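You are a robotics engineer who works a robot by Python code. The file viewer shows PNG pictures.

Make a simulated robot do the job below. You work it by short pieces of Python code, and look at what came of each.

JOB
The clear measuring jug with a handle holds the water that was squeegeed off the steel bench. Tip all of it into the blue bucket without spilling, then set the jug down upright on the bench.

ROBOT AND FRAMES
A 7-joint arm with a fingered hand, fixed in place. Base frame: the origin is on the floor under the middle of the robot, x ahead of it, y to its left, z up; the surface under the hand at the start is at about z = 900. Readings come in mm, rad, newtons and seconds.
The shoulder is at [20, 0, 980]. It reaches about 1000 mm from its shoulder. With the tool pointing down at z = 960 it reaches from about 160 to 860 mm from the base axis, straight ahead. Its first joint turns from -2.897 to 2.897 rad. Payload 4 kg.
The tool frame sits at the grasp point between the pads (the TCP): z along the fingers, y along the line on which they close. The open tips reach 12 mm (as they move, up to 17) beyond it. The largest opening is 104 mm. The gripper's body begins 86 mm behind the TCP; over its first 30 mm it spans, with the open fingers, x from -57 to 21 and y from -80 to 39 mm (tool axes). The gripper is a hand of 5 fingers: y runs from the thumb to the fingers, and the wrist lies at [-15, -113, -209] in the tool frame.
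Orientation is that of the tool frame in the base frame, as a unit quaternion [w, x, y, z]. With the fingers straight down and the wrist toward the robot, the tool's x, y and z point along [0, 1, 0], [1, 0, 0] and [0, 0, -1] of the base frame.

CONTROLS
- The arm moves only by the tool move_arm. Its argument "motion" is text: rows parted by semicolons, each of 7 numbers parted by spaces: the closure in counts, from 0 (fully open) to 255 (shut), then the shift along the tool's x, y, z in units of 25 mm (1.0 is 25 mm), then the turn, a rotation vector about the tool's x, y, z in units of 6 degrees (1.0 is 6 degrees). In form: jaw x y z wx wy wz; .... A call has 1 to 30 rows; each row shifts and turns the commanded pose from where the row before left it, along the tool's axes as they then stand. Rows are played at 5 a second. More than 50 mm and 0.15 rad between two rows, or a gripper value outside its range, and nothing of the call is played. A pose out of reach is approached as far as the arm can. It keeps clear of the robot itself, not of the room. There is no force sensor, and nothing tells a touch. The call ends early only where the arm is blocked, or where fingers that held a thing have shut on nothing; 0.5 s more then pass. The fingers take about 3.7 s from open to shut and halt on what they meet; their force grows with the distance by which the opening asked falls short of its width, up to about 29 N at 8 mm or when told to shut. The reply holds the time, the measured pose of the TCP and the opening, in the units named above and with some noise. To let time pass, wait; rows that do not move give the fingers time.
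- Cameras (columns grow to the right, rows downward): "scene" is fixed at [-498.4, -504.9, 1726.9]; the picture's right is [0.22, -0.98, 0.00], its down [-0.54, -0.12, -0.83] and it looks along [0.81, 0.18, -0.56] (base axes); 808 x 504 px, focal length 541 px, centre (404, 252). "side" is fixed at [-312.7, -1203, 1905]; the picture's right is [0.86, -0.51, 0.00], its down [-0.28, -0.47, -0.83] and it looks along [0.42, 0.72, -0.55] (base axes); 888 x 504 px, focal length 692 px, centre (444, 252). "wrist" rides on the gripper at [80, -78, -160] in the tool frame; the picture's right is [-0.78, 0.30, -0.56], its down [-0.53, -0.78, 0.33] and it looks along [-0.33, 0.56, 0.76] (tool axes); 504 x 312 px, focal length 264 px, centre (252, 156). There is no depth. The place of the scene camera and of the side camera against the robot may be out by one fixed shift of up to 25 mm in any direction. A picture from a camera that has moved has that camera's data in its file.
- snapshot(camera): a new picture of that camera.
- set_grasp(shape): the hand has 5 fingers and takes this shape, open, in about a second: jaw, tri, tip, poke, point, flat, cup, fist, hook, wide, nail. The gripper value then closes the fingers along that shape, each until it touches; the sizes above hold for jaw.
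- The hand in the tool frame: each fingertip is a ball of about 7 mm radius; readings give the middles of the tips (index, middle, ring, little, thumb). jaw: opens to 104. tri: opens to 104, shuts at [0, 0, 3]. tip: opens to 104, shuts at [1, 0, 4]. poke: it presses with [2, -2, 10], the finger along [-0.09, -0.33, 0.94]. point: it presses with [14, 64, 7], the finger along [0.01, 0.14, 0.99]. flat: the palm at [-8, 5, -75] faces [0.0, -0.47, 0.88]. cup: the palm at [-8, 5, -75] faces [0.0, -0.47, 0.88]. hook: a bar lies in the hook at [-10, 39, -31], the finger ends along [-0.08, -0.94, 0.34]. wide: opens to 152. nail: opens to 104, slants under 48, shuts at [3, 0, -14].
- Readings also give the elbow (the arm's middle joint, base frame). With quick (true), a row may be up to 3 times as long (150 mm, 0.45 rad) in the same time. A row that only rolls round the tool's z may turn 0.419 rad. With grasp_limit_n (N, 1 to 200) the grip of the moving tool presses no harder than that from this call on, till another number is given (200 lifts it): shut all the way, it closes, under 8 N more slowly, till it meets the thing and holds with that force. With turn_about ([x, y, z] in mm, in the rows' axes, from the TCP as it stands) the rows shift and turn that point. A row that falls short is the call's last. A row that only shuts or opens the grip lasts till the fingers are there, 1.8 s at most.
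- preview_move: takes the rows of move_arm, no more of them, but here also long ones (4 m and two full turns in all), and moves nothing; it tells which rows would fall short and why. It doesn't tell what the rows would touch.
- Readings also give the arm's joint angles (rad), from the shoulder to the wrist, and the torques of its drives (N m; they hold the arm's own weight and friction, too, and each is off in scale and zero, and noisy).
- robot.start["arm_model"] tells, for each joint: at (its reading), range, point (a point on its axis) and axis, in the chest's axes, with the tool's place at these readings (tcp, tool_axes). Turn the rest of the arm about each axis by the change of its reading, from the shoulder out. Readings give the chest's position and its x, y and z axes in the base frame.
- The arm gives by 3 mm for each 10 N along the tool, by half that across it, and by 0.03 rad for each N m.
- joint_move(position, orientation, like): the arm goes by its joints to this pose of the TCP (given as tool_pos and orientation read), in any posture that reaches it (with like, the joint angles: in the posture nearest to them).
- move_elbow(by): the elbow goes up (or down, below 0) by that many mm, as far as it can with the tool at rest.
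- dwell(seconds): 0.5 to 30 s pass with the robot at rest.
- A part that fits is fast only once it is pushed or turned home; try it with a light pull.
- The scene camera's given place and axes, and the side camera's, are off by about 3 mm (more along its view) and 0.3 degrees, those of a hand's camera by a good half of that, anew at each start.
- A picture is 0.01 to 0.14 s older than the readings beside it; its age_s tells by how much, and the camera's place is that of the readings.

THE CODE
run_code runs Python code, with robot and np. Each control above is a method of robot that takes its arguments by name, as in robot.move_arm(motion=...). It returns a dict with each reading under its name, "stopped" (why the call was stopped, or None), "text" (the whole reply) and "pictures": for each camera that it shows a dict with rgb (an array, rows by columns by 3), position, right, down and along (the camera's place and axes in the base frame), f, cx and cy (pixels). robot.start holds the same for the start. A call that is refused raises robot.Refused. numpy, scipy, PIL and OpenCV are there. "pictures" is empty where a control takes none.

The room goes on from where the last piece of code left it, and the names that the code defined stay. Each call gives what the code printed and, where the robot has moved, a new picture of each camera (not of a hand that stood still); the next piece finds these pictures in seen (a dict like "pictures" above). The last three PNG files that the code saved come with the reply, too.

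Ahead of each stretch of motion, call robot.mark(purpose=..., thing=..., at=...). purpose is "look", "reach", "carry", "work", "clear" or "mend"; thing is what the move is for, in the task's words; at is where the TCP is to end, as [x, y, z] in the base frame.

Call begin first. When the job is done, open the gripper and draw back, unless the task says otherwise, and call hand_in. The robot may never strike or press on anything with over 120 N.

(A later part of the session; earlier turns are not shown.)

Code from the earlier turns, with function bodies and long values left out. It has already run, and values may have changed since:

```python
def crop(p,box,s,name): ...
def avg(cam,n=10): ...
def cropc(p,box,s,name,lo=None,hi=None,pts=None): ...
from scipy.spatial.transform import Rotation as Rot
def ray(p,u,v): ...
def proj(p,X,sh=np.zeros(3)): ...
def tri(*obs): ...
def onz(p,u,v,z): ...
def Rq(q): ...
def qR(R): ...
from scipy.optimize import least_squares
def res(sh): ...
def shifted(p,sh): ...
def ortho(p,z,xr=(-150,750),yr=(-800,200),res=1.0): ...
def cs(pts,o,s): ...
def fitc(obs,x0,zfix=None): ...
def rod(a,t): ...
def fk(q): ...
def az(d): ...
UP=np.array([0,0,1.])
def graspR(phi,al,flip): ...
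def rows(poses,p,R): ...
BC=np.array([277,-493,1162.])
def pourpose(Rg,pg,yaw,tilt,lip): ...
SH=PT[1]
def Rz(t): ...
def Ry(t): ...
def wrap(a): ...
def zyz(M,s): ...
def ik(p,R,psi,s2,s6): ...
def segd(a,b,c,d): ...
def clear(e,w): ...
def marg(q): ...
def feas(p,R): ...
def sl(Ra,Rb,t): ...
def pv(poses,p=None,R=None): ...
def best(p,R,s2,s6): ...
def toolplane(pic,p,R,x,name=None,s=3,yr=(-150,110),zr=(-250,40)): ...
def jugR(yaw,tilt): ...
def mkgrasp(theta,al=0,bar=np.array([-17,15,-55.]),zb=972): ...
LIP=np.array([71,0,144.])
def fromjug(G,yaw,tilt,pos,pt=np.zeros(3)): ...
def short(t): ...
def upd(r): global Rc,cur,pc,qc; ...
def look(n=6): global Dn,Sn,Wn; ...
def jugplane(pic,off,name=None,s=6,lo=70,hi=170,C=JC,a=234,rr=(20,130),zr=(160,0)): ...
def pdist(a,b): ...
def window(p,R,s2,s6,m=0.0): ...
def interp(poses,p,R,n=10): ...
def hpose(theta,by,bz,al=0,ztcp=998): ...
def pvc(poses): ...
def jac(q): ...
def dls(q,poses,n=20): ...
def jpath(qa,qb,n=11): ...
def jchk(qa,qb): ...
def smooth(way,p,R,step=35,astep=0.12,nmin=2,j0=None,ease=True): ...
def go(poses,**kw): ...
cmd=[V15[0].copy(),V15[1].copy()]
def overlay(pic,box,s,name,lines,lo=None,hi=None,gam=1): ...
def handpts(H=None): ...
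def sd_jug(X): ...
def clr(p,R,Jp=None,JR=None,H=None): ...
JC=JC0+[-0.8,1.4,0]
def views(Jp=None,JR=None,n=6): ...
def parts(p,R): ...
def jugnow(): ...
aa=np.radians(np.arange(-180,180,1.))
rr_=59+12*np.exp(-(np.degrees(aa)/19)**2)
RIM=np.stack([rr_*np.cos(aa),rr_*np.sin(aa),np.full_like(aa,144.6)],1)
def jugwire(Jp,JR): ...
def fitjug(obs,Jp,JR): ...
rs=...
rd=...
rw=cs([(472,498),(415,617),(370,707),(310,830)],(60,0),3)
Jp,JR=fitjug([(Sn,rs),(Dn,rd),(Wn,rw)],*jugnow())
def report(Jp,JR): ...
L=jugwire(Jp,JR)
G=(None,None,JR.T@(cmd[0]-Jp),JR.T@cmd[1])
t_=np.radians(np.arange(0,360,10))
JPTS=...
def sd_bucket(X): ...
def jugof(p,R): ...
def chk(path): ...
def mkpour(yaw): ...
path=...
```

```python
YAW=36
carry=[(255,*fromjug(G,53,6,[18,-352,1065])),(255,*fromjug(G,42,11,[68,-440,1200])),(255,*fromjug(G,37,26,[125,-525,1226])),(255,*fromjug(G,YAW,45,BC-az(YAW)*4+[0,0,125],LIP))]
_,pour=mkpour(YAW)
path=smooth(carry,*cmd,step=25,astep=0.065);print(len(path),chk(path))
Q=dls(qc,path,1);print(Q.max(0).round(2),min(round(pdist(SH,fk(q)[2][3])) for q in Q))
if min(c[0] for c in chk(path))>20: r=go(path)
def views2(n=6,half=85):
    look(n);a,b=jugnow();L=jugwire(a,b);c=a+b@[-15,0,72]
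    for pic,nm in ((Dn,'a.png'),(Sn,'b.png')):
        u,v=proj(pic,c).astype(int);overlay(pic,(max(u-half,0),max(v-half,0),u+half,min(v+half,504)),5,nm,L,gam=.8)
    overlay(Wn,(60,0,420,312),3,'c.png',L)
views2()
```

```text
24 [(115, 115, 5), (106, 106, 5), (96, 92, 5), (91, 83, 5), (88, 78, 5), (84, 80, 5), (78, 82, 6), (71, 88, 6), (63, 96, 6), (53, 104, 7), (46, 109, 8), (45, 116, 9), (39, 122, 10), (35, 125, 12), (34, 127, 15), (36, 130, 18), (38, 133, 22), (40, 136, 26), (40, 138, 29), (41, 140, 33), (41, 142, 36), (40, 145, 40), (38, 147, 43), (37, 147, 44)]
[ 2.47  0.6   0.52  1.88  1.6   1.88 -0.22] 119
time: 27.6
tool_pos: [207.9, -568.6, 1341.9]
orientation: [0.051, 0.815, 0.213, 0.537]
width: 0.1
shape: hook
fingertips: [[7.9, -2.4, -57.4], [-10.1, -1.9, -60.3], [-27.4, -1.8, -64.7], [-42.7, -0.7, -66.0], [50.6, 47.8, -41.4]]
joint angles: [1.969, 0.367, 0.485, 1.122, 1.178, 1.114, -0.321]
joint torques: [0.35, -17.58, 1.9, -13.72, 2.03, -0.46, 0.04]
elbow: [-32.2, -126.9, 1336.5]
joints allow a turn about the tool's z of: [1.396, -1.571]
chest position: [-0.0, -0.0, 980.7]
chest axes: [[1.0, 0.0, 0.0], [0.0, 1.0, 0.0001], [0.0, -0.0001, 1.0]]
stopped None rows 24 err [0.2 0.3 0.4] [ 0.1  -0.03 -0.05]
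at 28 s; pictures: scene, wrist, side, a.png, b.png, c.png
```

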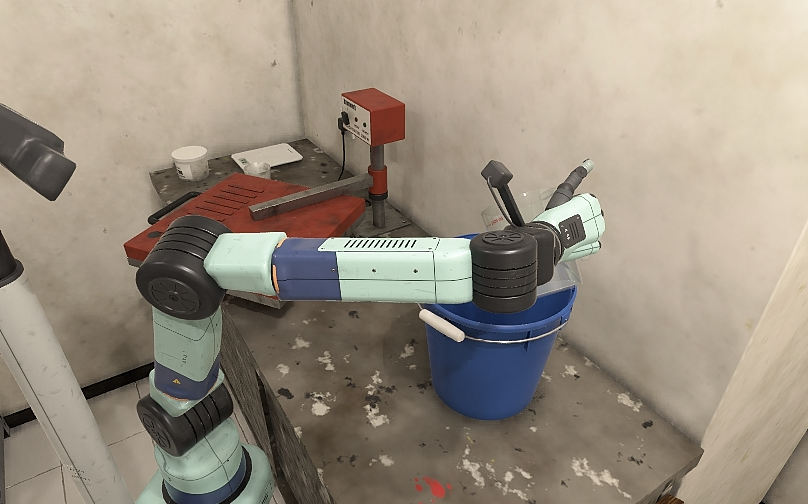

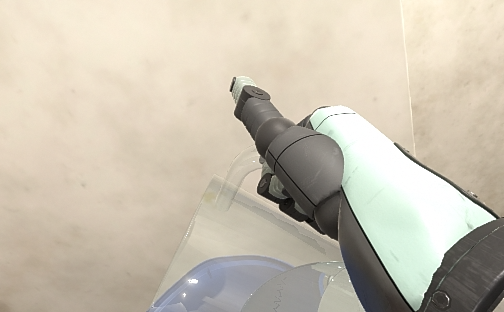

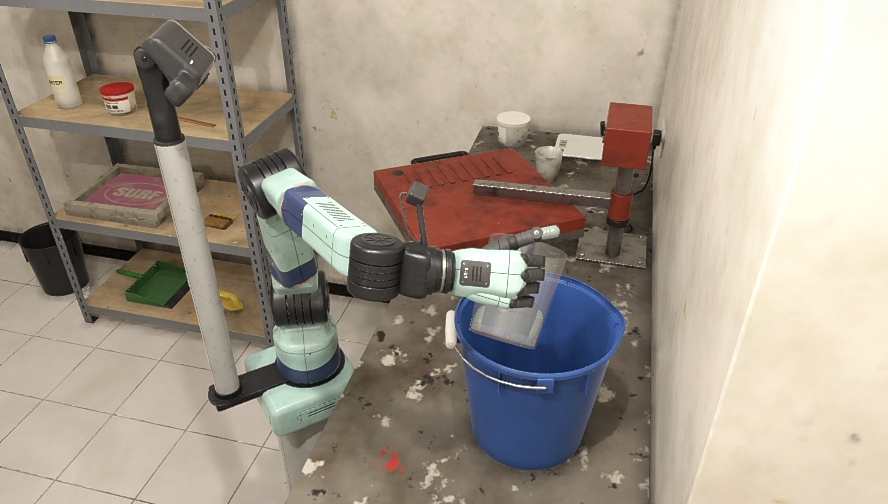

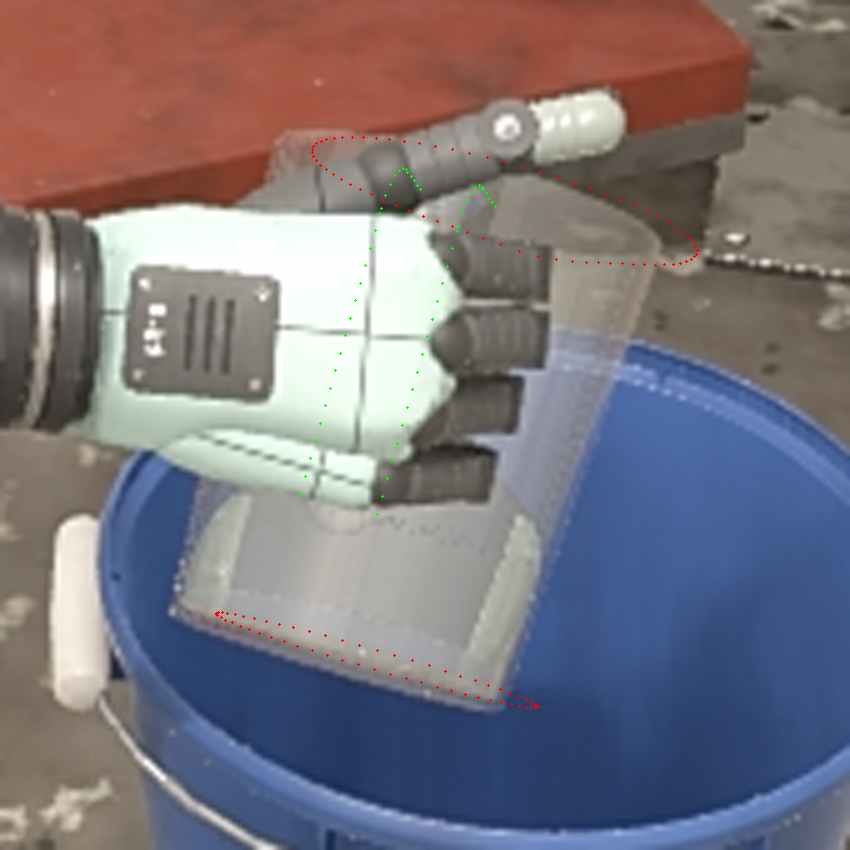

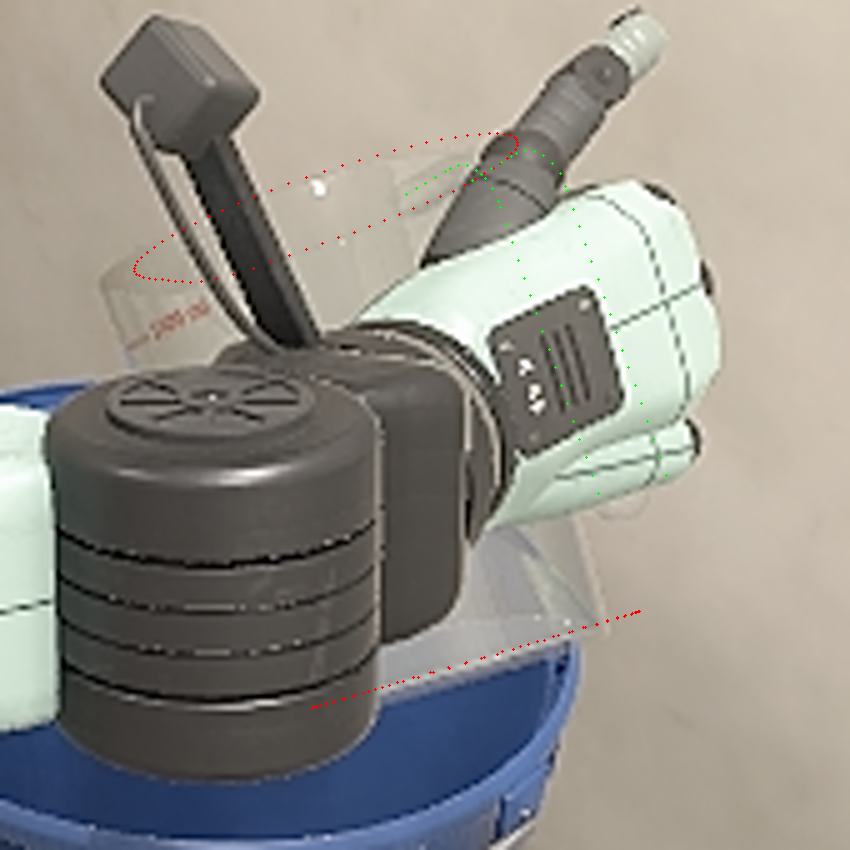

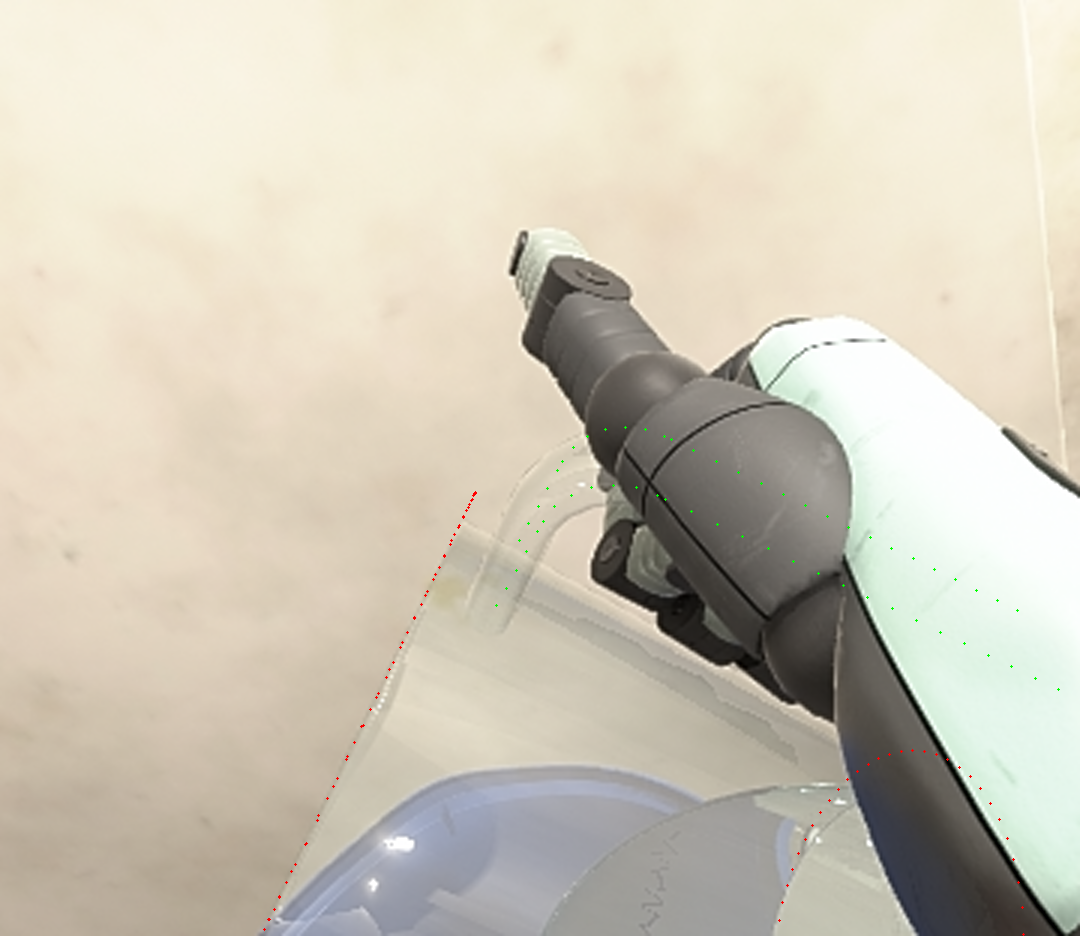

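```python
a,b=jugnow();c=a+b@[-15,0,72];oD2=proj(Dn,c).astype(int)-85;oS2=proj(Sn,c).astype(int)-85
from scipy.spatial import ConvexHull
BOT=np.stack([48.7*np.cos(aa),48.7*np.sin(aa),np.full_like(aa,1.5)],1)
CONE=np.vstack([np.stack([59*np.cos(aa),59*np.sin(aa),np.full_like(aa,144.6)],1),BOT])[::3]
def dpoly(uv,q):
    a=uv;b=np.roll(uv,-1,0);t=np.clip(((q-a)*(b-a)).sum(1)/(((b-a)**2).sum(1)+1e-12),0,1);return np.linalg.norm(a+t[:,None]*(b-a)-q,axis=1).min()
def fitjug2(obs,Jp,JR,wh=0.3):
    c0=Jp+JR@[-95.5,0,76]
    def pose(x):
        R=Rot.from_rotvec(x[3:]/100).as_matrix()@JR;return c0+x[:3]-R@[-95.5,0,76],R
    def res(x):
        p,R=pose(x);out=[]
        for pic,kind,pts in obs:
            if kind=='rim': uv=proj(pic,RIM@R.T+p)
            else:
                uv=proj(pic,CONE@R.T+p);uv=uv[ConvexHull(uv).vertices]
            out+=[dpoly(uv,np.array(q)) for q in pts]
        return np.r_[out,x[:3]*wh,x[3:]*0.003]
    r=least_squares(res,np.zeros(6),loss='soft_l1');print('rms',np.sqrt(np.mean(r.fun[:-6]**2)).round(2),r.x.round(1));return pose(r.x)
obs=[(Dn,'sil',cs([(172,608),(197,490),(275,135),(500,705),(560,530),(620,360),(660,243),(330,672)],oD2,5)),
(Sn,'sil',cs([(102,280),(128,365),(607,630),(578,520),(480,672),(400,695)],oS2,5)),(Sn,'rim',cs([(102,280),(130,257),(460,140),(320,183)],oS2,5)),
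(Wn,'rim',cs([(465,522),(380,702),(275,915)],(60,0),3)),(Wn,'sil',cs([(465,522),(600,595),(800,712)],(60,0),3))]
Jp,JR=fitjug2(obs,a,b);report(Jp,JR)
print('tips in jug frame',((np.array(cur['fingertips'])@Rc.T+pc-Jp)@JR).round(1))
L=jugwire(Jp,JR);overlay(Dn,(*oD2,*(oD2+170)),5,'a.png',L,gam=.8);overlay(Sn,(*oS2,*(oS2+170)),5,'b.png',L,gam=.8);overlay(Wn,(180,120,360,280),6,'c.png',L)
```

```text
rms 0.8 [ 0.3  0.4 -1.3  6.9  5.9  8.2]
base [ 143.1 -574.9 1234.9] axis [0.58  0.413 0.702] tilt 45.4 yaw 45.9
handle in tool [array([-59.5,   5.1, -81.7]), array([-20.3,   5.8, -70. ]), array([ 18.1,   6.4, -58.5])] top arm [ 22.1  -6.1 -36.6] dir [-0.23 -0.54  0.81]
tips in jug frame [[ -87.5    5.2  106.5]
 [ -85.9    3.2   88.4]
 [ -85.5    2.5   70.6]
 [ -83.6   -0.3   55.5]
 [-111.4  -38.3  152.7]]
at 28 s; pictures: a.png, b.png, c.png
```

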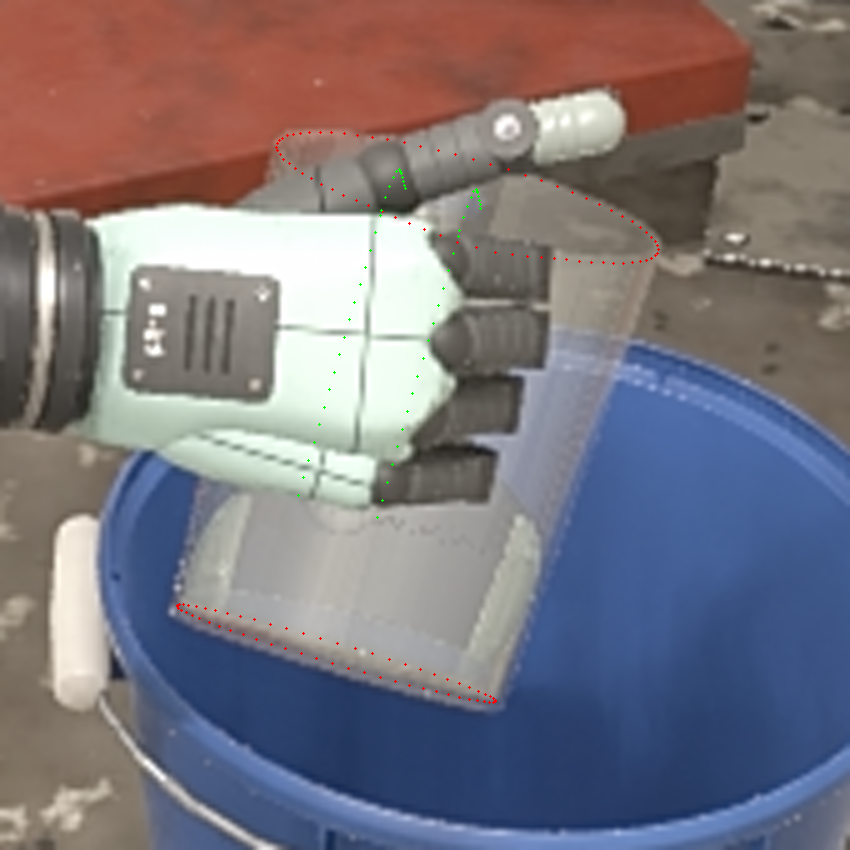

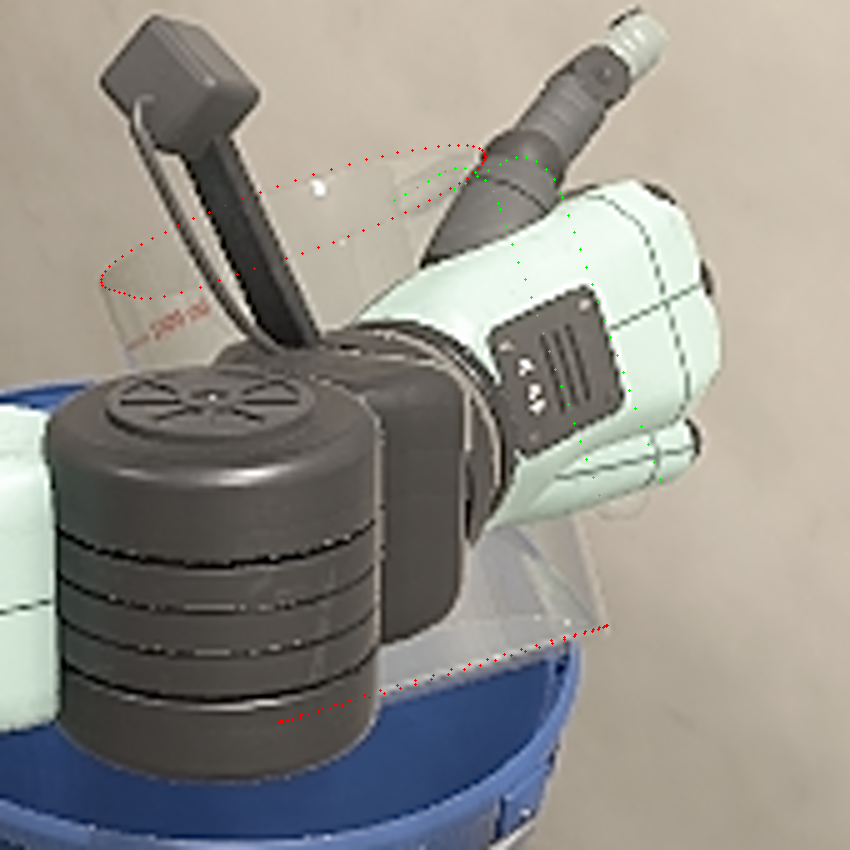

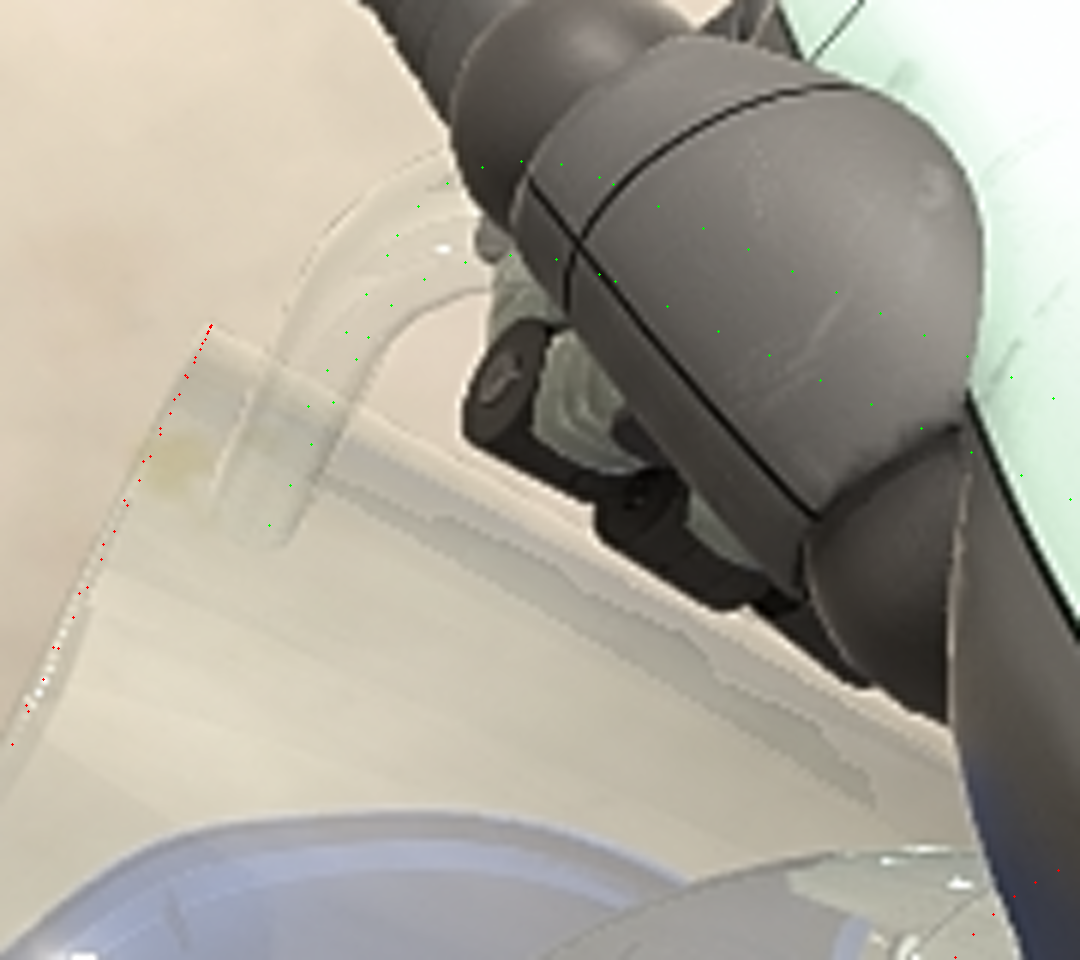

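```python
G=(None,None,JR.T@(cmd[0]-Jp),JR.T@cmd[1]);W2=Wn
print('lip now',(Jp+JR@LIP-BC).round(0))
YAW=38
def lipat(t): return BC+az(YAW)*np.interp(t,[45,60,70,80,90,100,115],[-4,0,5,8,8,6,2])+UP*np.interp(t,[45,60,70,80,90,100,115],[125,88,63,41,27,20,18])
def ppose(t): return (255,*fromjug(G,YAW,t,lipat(t),LIP))
robot.mark(purpose='work',thing='measuring jug, tipped into the blue bucket',at=ppose(112)[1].round().tolist())
P0=ppose(64)
path=[(255,cmd[0]+(P0[1]-cmd[0])*t,sl(cmd[1],P0[2],t)) for t in (.08,.23,.42,.62,.82,1)]+[ppose(t) for t in [67,69.5,71.5]+list(np.arange(73,86.1,1.3))]
print(chk(path))
r=go(path)
views2(n=1)
```

```text
lip now [-15.  14. 124.]
[(35, 148, 46), (33, 148, 49), (31, 149, 53), (30, 150, 56), (29, 151, 60), (30, 152, 64), (29, 151, 67), (29, 151, 69), (30, 151, 71), (30, 151, 72), (31, 152, 74), (31, 152, 75), (32, 152, 76), (32, 152, 78), (32, 152, 79), (34, 153, 80), (35, 154, 82), (37, 155, 83), (38, 156, 84), (40, 157, 85)]
time: 32.0
tool_pos: [270.7, -532.9, 1304.1]
orientation: [0.205, 0.881, 0.344, 0.252]
width: 0.1
shape: hook
fingertips: [[7.9, -2.4, -57.4], [-10.0, -2.4, -59.1], [-27.4, -1.8, -64.7], [-42.7, -0.7, -66.0], [49.9, 48.0, -43.4]]
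joint angles: [1.834, 0.157, 0.485, 1.304, 0.942, 0.848, -0.768]
joint torques: [0.39, -13.63, 1.01, -13.1, 1.23, -1.24, -0.1]
elbow: [1.4, -57.5, 1355.0]
joints allow a turn about the tool's z of: [2.094, -1.571]
chest position: [-0.0, 0.1, 980.7]
chest axes: [[1.0, 0.0, 0.0], [0.0, 1.0, 0.0], [0.0, 0.0, 1.0]]
stopped None rows 20 err [-0.5 -0.5  0.4] [ 0.22 -0.14  0.04]
at 34 s; pictures: scene, wrist, side, a.png, b.png, c.png
```

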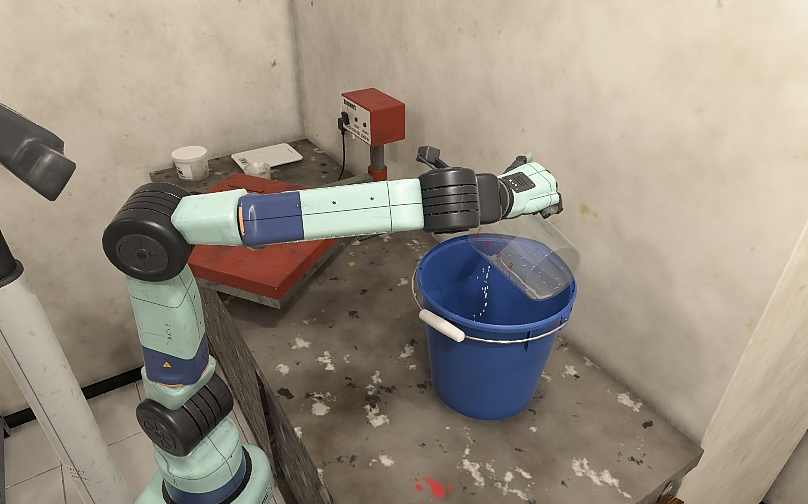

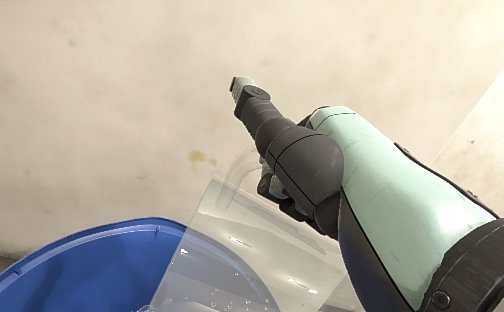

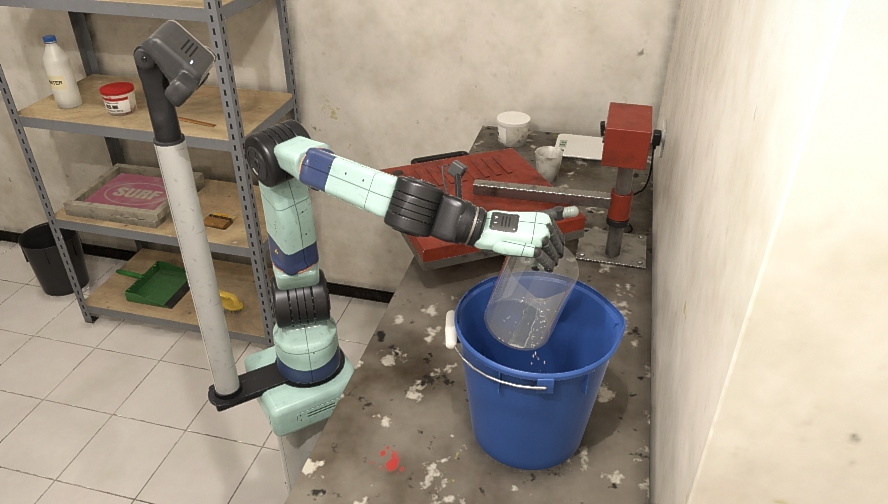

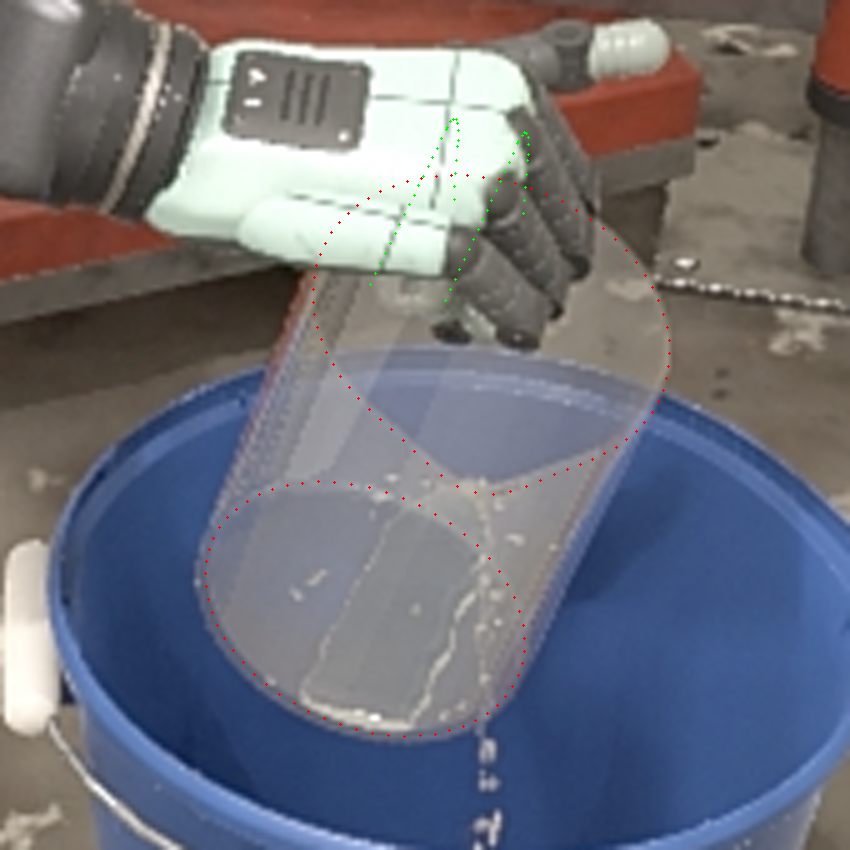

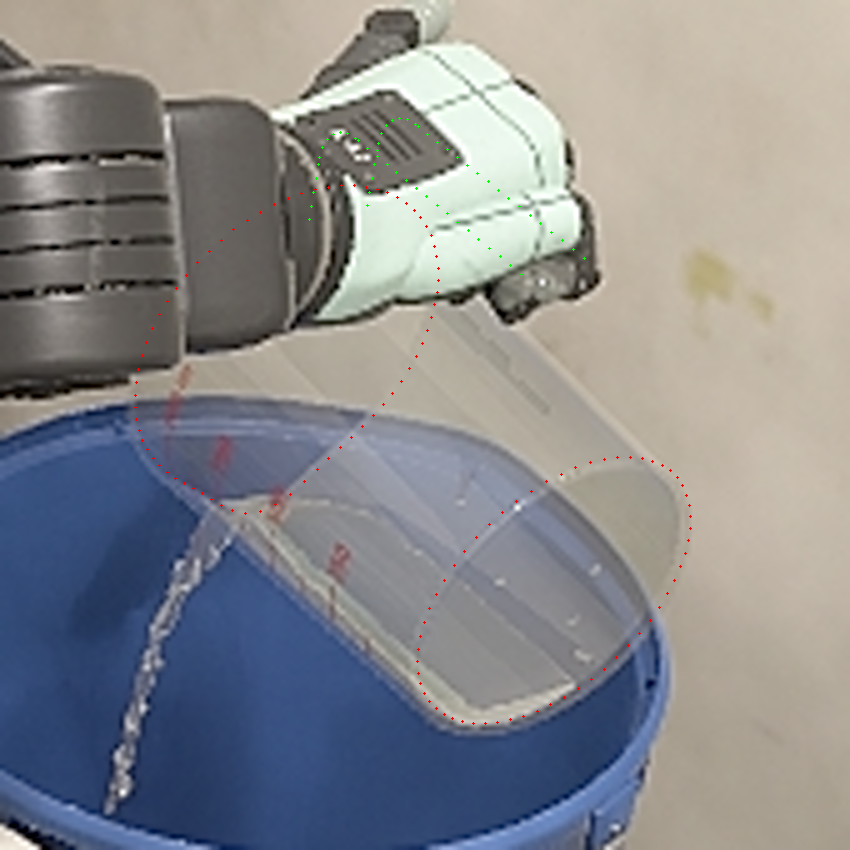

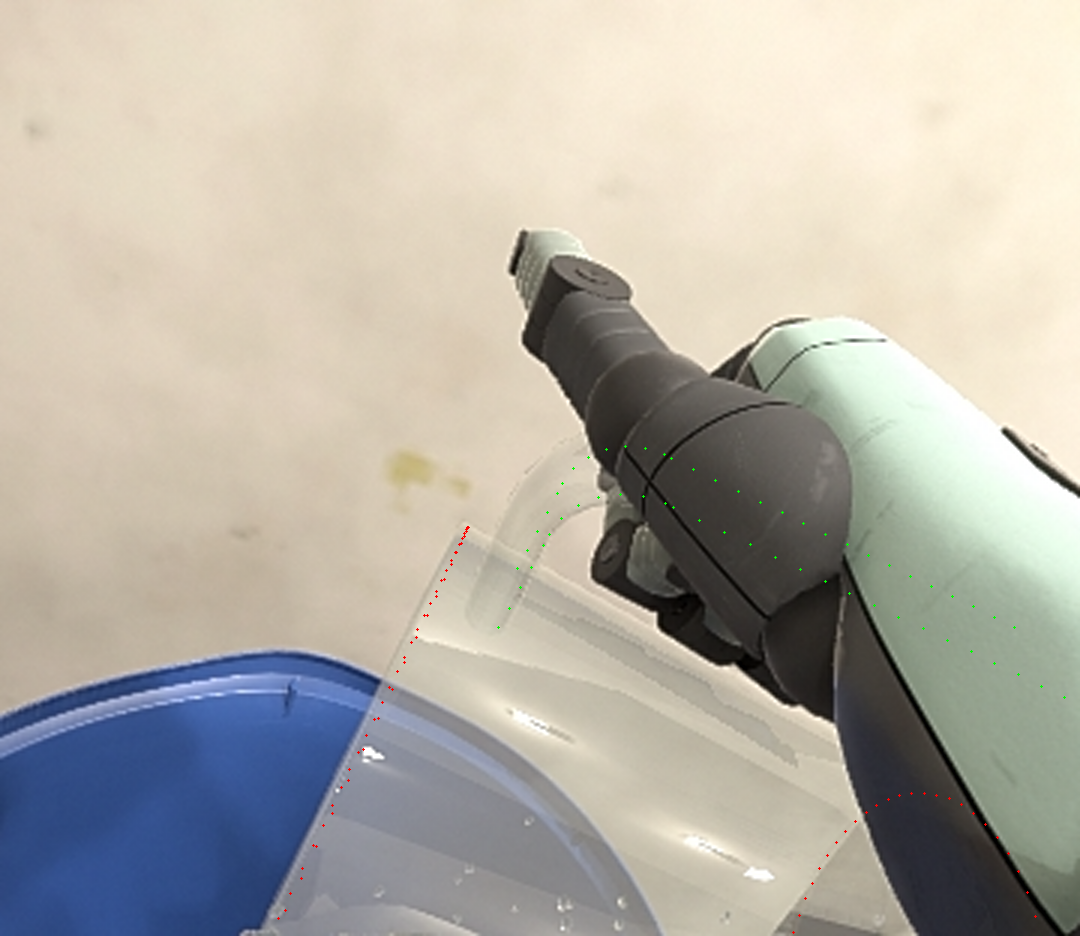

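```python
path=[ppose(t) for t in [87.5,89.5,92,95,98,101.5,105,108.5,112,114,115]]
r=go(path)
r=robot.dwell(seconds=2.5);upd(r);print(r['text'])
views2(n=1)
```

```text
time: 39.8
tool_pos: [311.1, -501.8, 1294.0]
orientation: [0.267, 0.871, 0.413, 0.015]
width: 0.1
shape: hook
fingertips: [[7.9, -2.4, -57.4], [-10.0, -2.4, -59.1], [-27.4, -1.8, -64.7], [-42.7, -0.7, -66.0], [49.9, 48.0, -43.4]]
joint angles: [1.667, 0.04, 0.513, 1.374, 0.497, 0.656, -0.773]
joint torques: [0.37, -10.37, 0.55, -13.86, 0.55, -1.83, -0.07]
elbow: [19.7, -12.7, 1359.5]
joints allow a turn about the tool's z of: [0.349, -1.571]
chest position: [-0.0, 0.1, 980.7]
chest axes: [[1.0, 0.0, 0.0], [0.0, 1.0, 0.0], [0.0, 0.0, 1.0]]
stopped None rows 11 err [-0.7 -1.1  0.7] [ 0.06  0.07 -0.01]
time: 42.3
tool_pos: [311.3, -501.9, 1294.0]
orientation: [0.267, 0.871, 0.413, 0.015]
width: 0.1
shape: hook
fingertips: [[7.9, -2.4, -57.4], [-10.0, -2.4, -59.1], [-27.4, -1.8, -64.7], [-42.7, -0.7, -66.0], [49.9, 48.0, -43.4]]
joint angles: [1.665, 0.04, 0.513, 1.374, 0.496, 0.656, -0.771]
joint torques: [0.6, -10.73, 0.36, -13.51, 0.56, -1.89, -0.07]
elbow: [19.7, -12.7, 1359.5]
chest position: [-0.0, 0.1, 980.7]
chest axes: [[1.0, 0.0, 0.0], [0.0, 1.0, 0.0], [0.0, 0.0, 1.0]]
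at 42 s; pictures: scene, wrist, side, a.png, b.png, c.png
```

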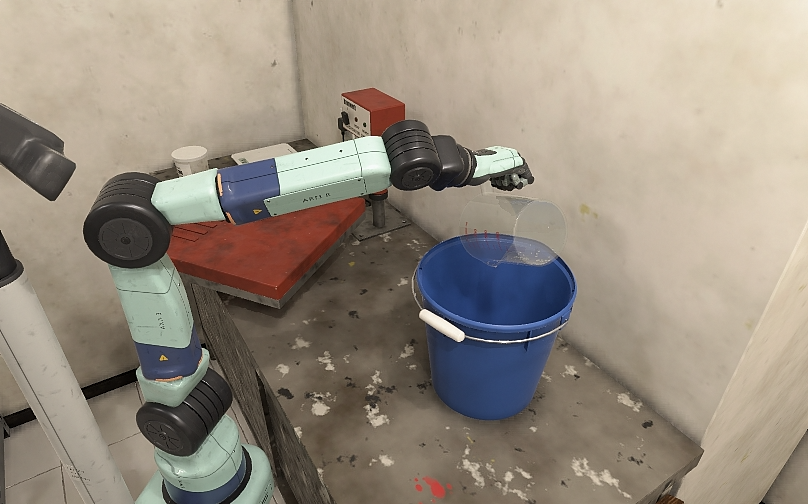

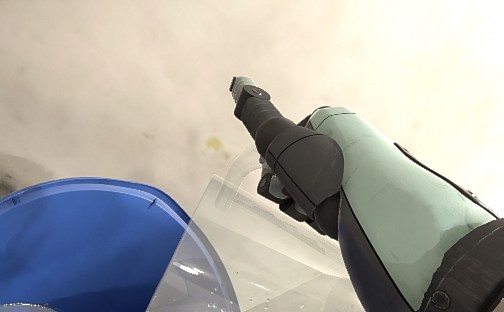

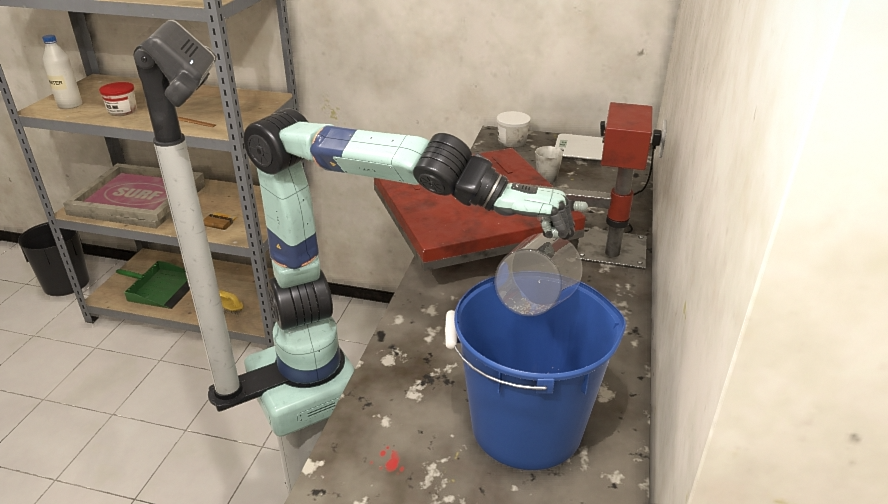

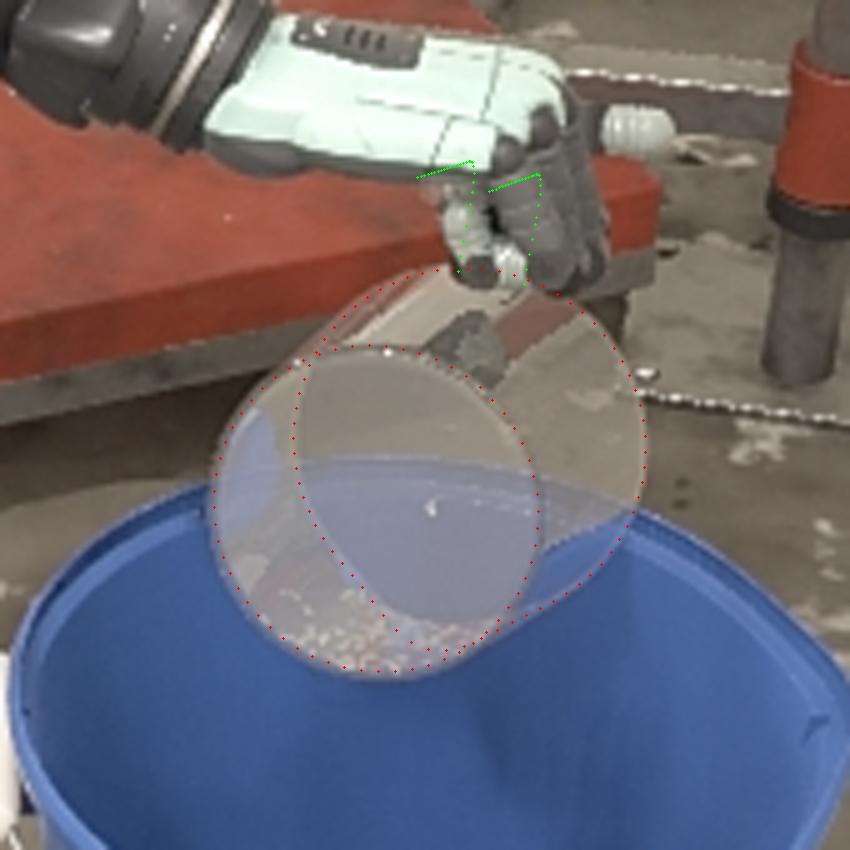

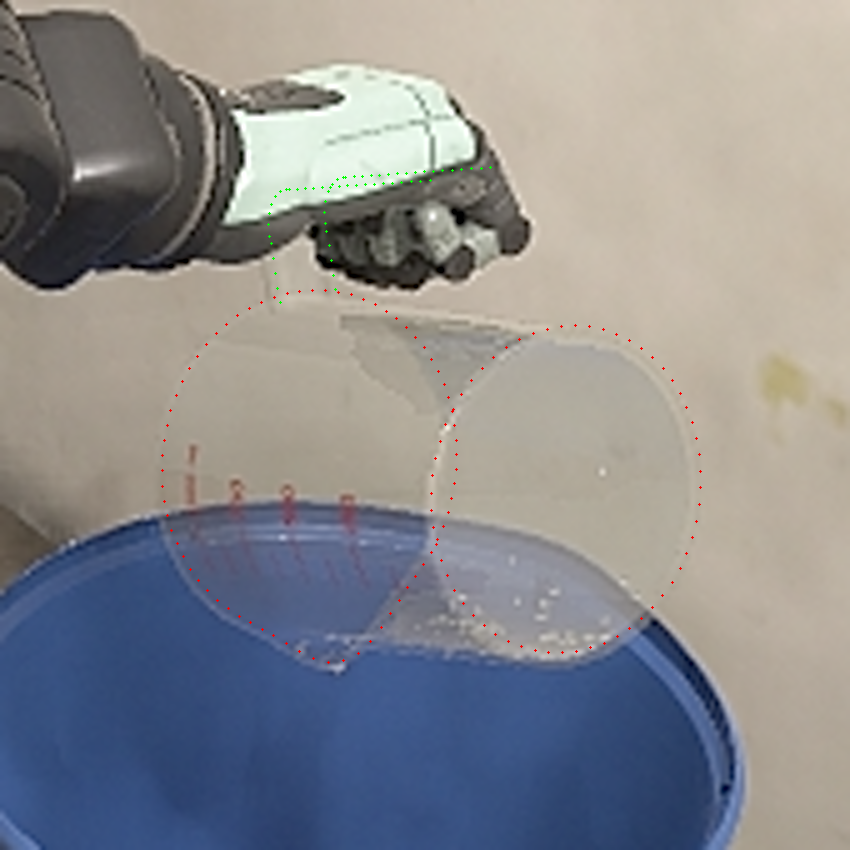

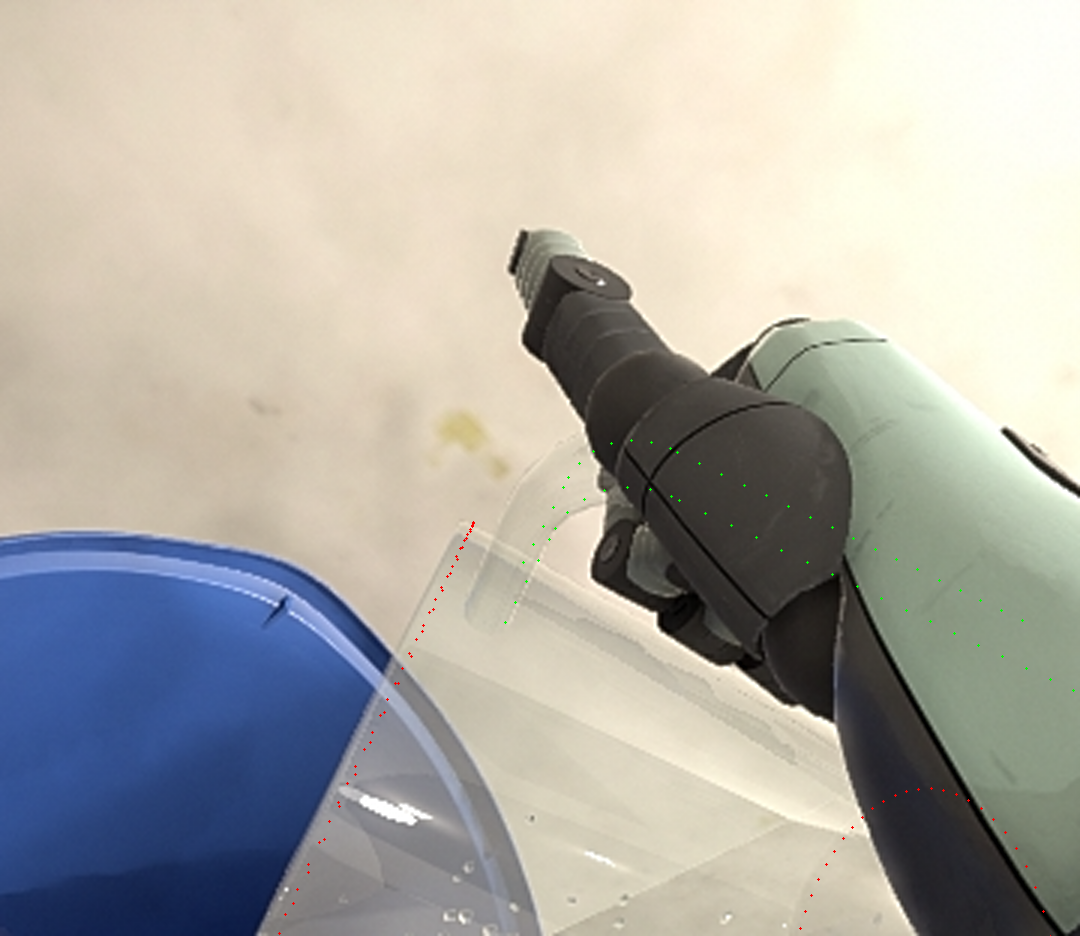

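```python
NE=np.array([0.708,-0.706,0])
def armbench(q):
    p,R,pts,axs=fk(q);X=[]
    for c,a,r_,ls in ((pts[5],axs[5],39,(-42,0,42)),(pts[5],axs[6],38,(30,60,95))):
        u=np.cross(a,UP);u/=np.linalg.norm(u);v=np.cross(a,u)
        X+=[c+a*l+r_*(u*np.cos(t)+v*np.sin(t)) for l in ls for t in t_]
    X=np.array(X);return round(np.hypot(np.maximum(175-X@NE,0),np.maximum(X[:,2]-900,0)).min())
PL=JC+az(-45)*16;PY=56
back=[ppose(95),ppose(70),(255,*fromjug(G,38,45,BC-az(YAW)*8+[0,0,125],LIP)),(255,*fromjug(G,40,26,[125,-520,1226])),(255,*fromjug(G,46,12,[66,-438,1198])),(255,*fromjug(G,55,5,[28,-356,1065])),(255,*fromjug(G,PY,0,PL+[0,0,14]))]
path=smooth(back,*cmd,step=36,astep=0.125);print(len(path),chk(path))
Q=dls(qc,path+[(255,*fromjug(G,PY,0,PL))],2);print(Q[-1].round(2),Q.max(0).round(2),min(round(pdist(SH,fk(q)[2][3])) for q in Q),armbench(Q[-1]))
print(short(pv(path,*cmd)) if len(path)<=30 else 'long', short(pv(back+[(255,*fromjug(G,PY,0,PL))],*cmd)))
```

```text
code36:15: RuntimeWarning: invalid value encountered in arccos
  o.append((int(sd_bucket(X).min()),int((sd_bucket(P_@R.T+p)-r_).min()),int(np.degrees(np.arccos(b[2,2])))))
Traceback (most recent call last):
  File "code41", line 11, in <module>
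    path=smooth(back,*cmd,step=36,astep=0.125);print(len(path),chk(path))
                                                               ~~~^^^^^^
  File "code36", line 15, in chk
    o.append((int(sd_bucket(X).min()),int((sd_bucket(P_@R.T+p)-r_).min()),int(np.degrees(np.arccos(b[2,2])))))
                                                                          ~~~^^^^^^^^^^^^^^^^^^^^^^^^^^^^^^^
ValueError: cannot convert float NaN to integer
at 42 s; pictures: none, as the robot has not moved
```

```python
def chk(path):
    o=[]
    for _,p,R in path:
        a,b=jugof(p,R);X=JPTS@b.T+a;P_,r_,_n=handpts()
        o.append((int(sd_bucket(X).min()),int((sd_bucket(P_@R.T+p)-r_).min()),int(np.degrees(np.arccos(np.clip(b[2,2],-1,1))))))
    return o
print(np.abs(G[3]@G[3].T-np.eye(3)).max())
print(len(path),chk(path))
Q=dls(qc,path+[(255,*fromjug(G,PY,0,PL))],2);print(Q[-1].round(2),Q.max(0).round(2),min(round(pdist(SH,fk(q)[2][3])) for q in Q),armbench(Q[-1]))
print(short(pv(path,*cmd)) if len(path)<=30 else 'long', short(pv(back+[(255,*fromjug(G,PY,0,PL))],*cmd)))
```

```text
2.611983004846529e-16
26 [(85, 167, 112), (74, 169, 106), (60, 169, 99), (49, 163, 92), (40, 157, 85), (34, 154, 77), (30, 151, 70), (29, 151, 63), (31, 153, 56), (34, 154, 49), (36, 151, 42), (39, 145, 35), (39, 140, 28), (38, 135, 22), (35, 130, 17), (36, 125, 12), (42, 115, 10), (45, 103, 8), (58, 92, 7), (67, 79, 5), (72, 68, 4), (74, 64, 3), (76, 74, 2), (87, 94, 1), (101, 104, 0), (106, 106, 0)]
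[ 2.37  0.69  0.31  2.02  1.32  1.75 -0.9 ] [ 2.41  0.69  0.51  2.02  1.65  1.81 -0.27] 128 17
ok ok
at 42 s; pictures: scene, wrist, side
```

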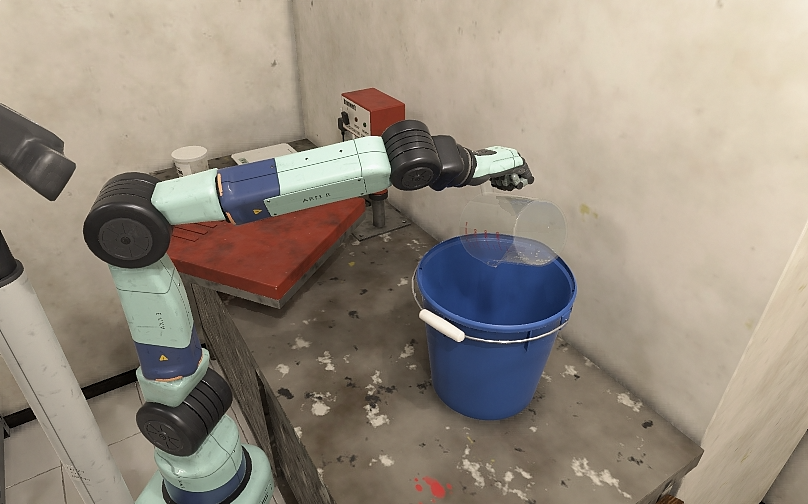

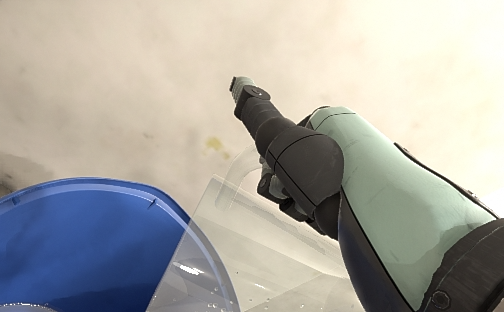

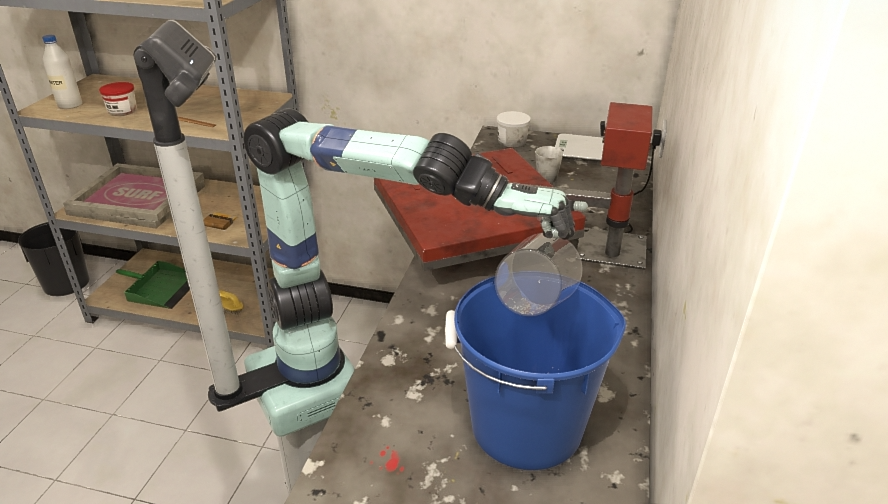

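```python
back[-1]=(255,*fromjug(G,PY,0,PL+[0,0,16]))
path=smooth(back,*cmd,step=33,astep=0.12)
robot.mark(purpose='carry',thing='measuring jug',at=fromjug(G,PY,0,PL)[0].round().tolist())
r=go(path)
views(*jugnow())
```

```text
time: 48.5
tool_pos: [34.6, -370.1, 1030.9]
orientation: [-0.159, 0.583, 0.13, 0.786]
width: 0.1
shape: hook
fingertips: [[7.9, -2.4, -57.4], [-10.0, -2.4, -59.1], [-27.4, -1.8, -64.7], [-42.7, -0.7, -66.0], [49.9, 48.0, -43.4]]
joint angles: [2.419, 0.66, 0.365, 2.016, 1.323, 1.74, -0.86]
joint torques: [0.31, -16.71, 2.32, -4.77, 0.89, 1.91, -0.07]
elbow: [-154.6, -154.2, 1281.1]
joints allow a turn about the tool's z of: [2.094, -2.793]
chest position: [-0.0, 0.1, 980.7]
chest axes: [[1.0, 0.0, 0.0], [0.0, 1.0, 0.0], [0.0, 0.0, 1.0]]
stopped None rows 28 err [-1.7 -0.3  0.1] [-0.08 -0.07  0.1 ]
at 49 s; pictures: scene, wrist, side, a.png, b.png, c.png
```

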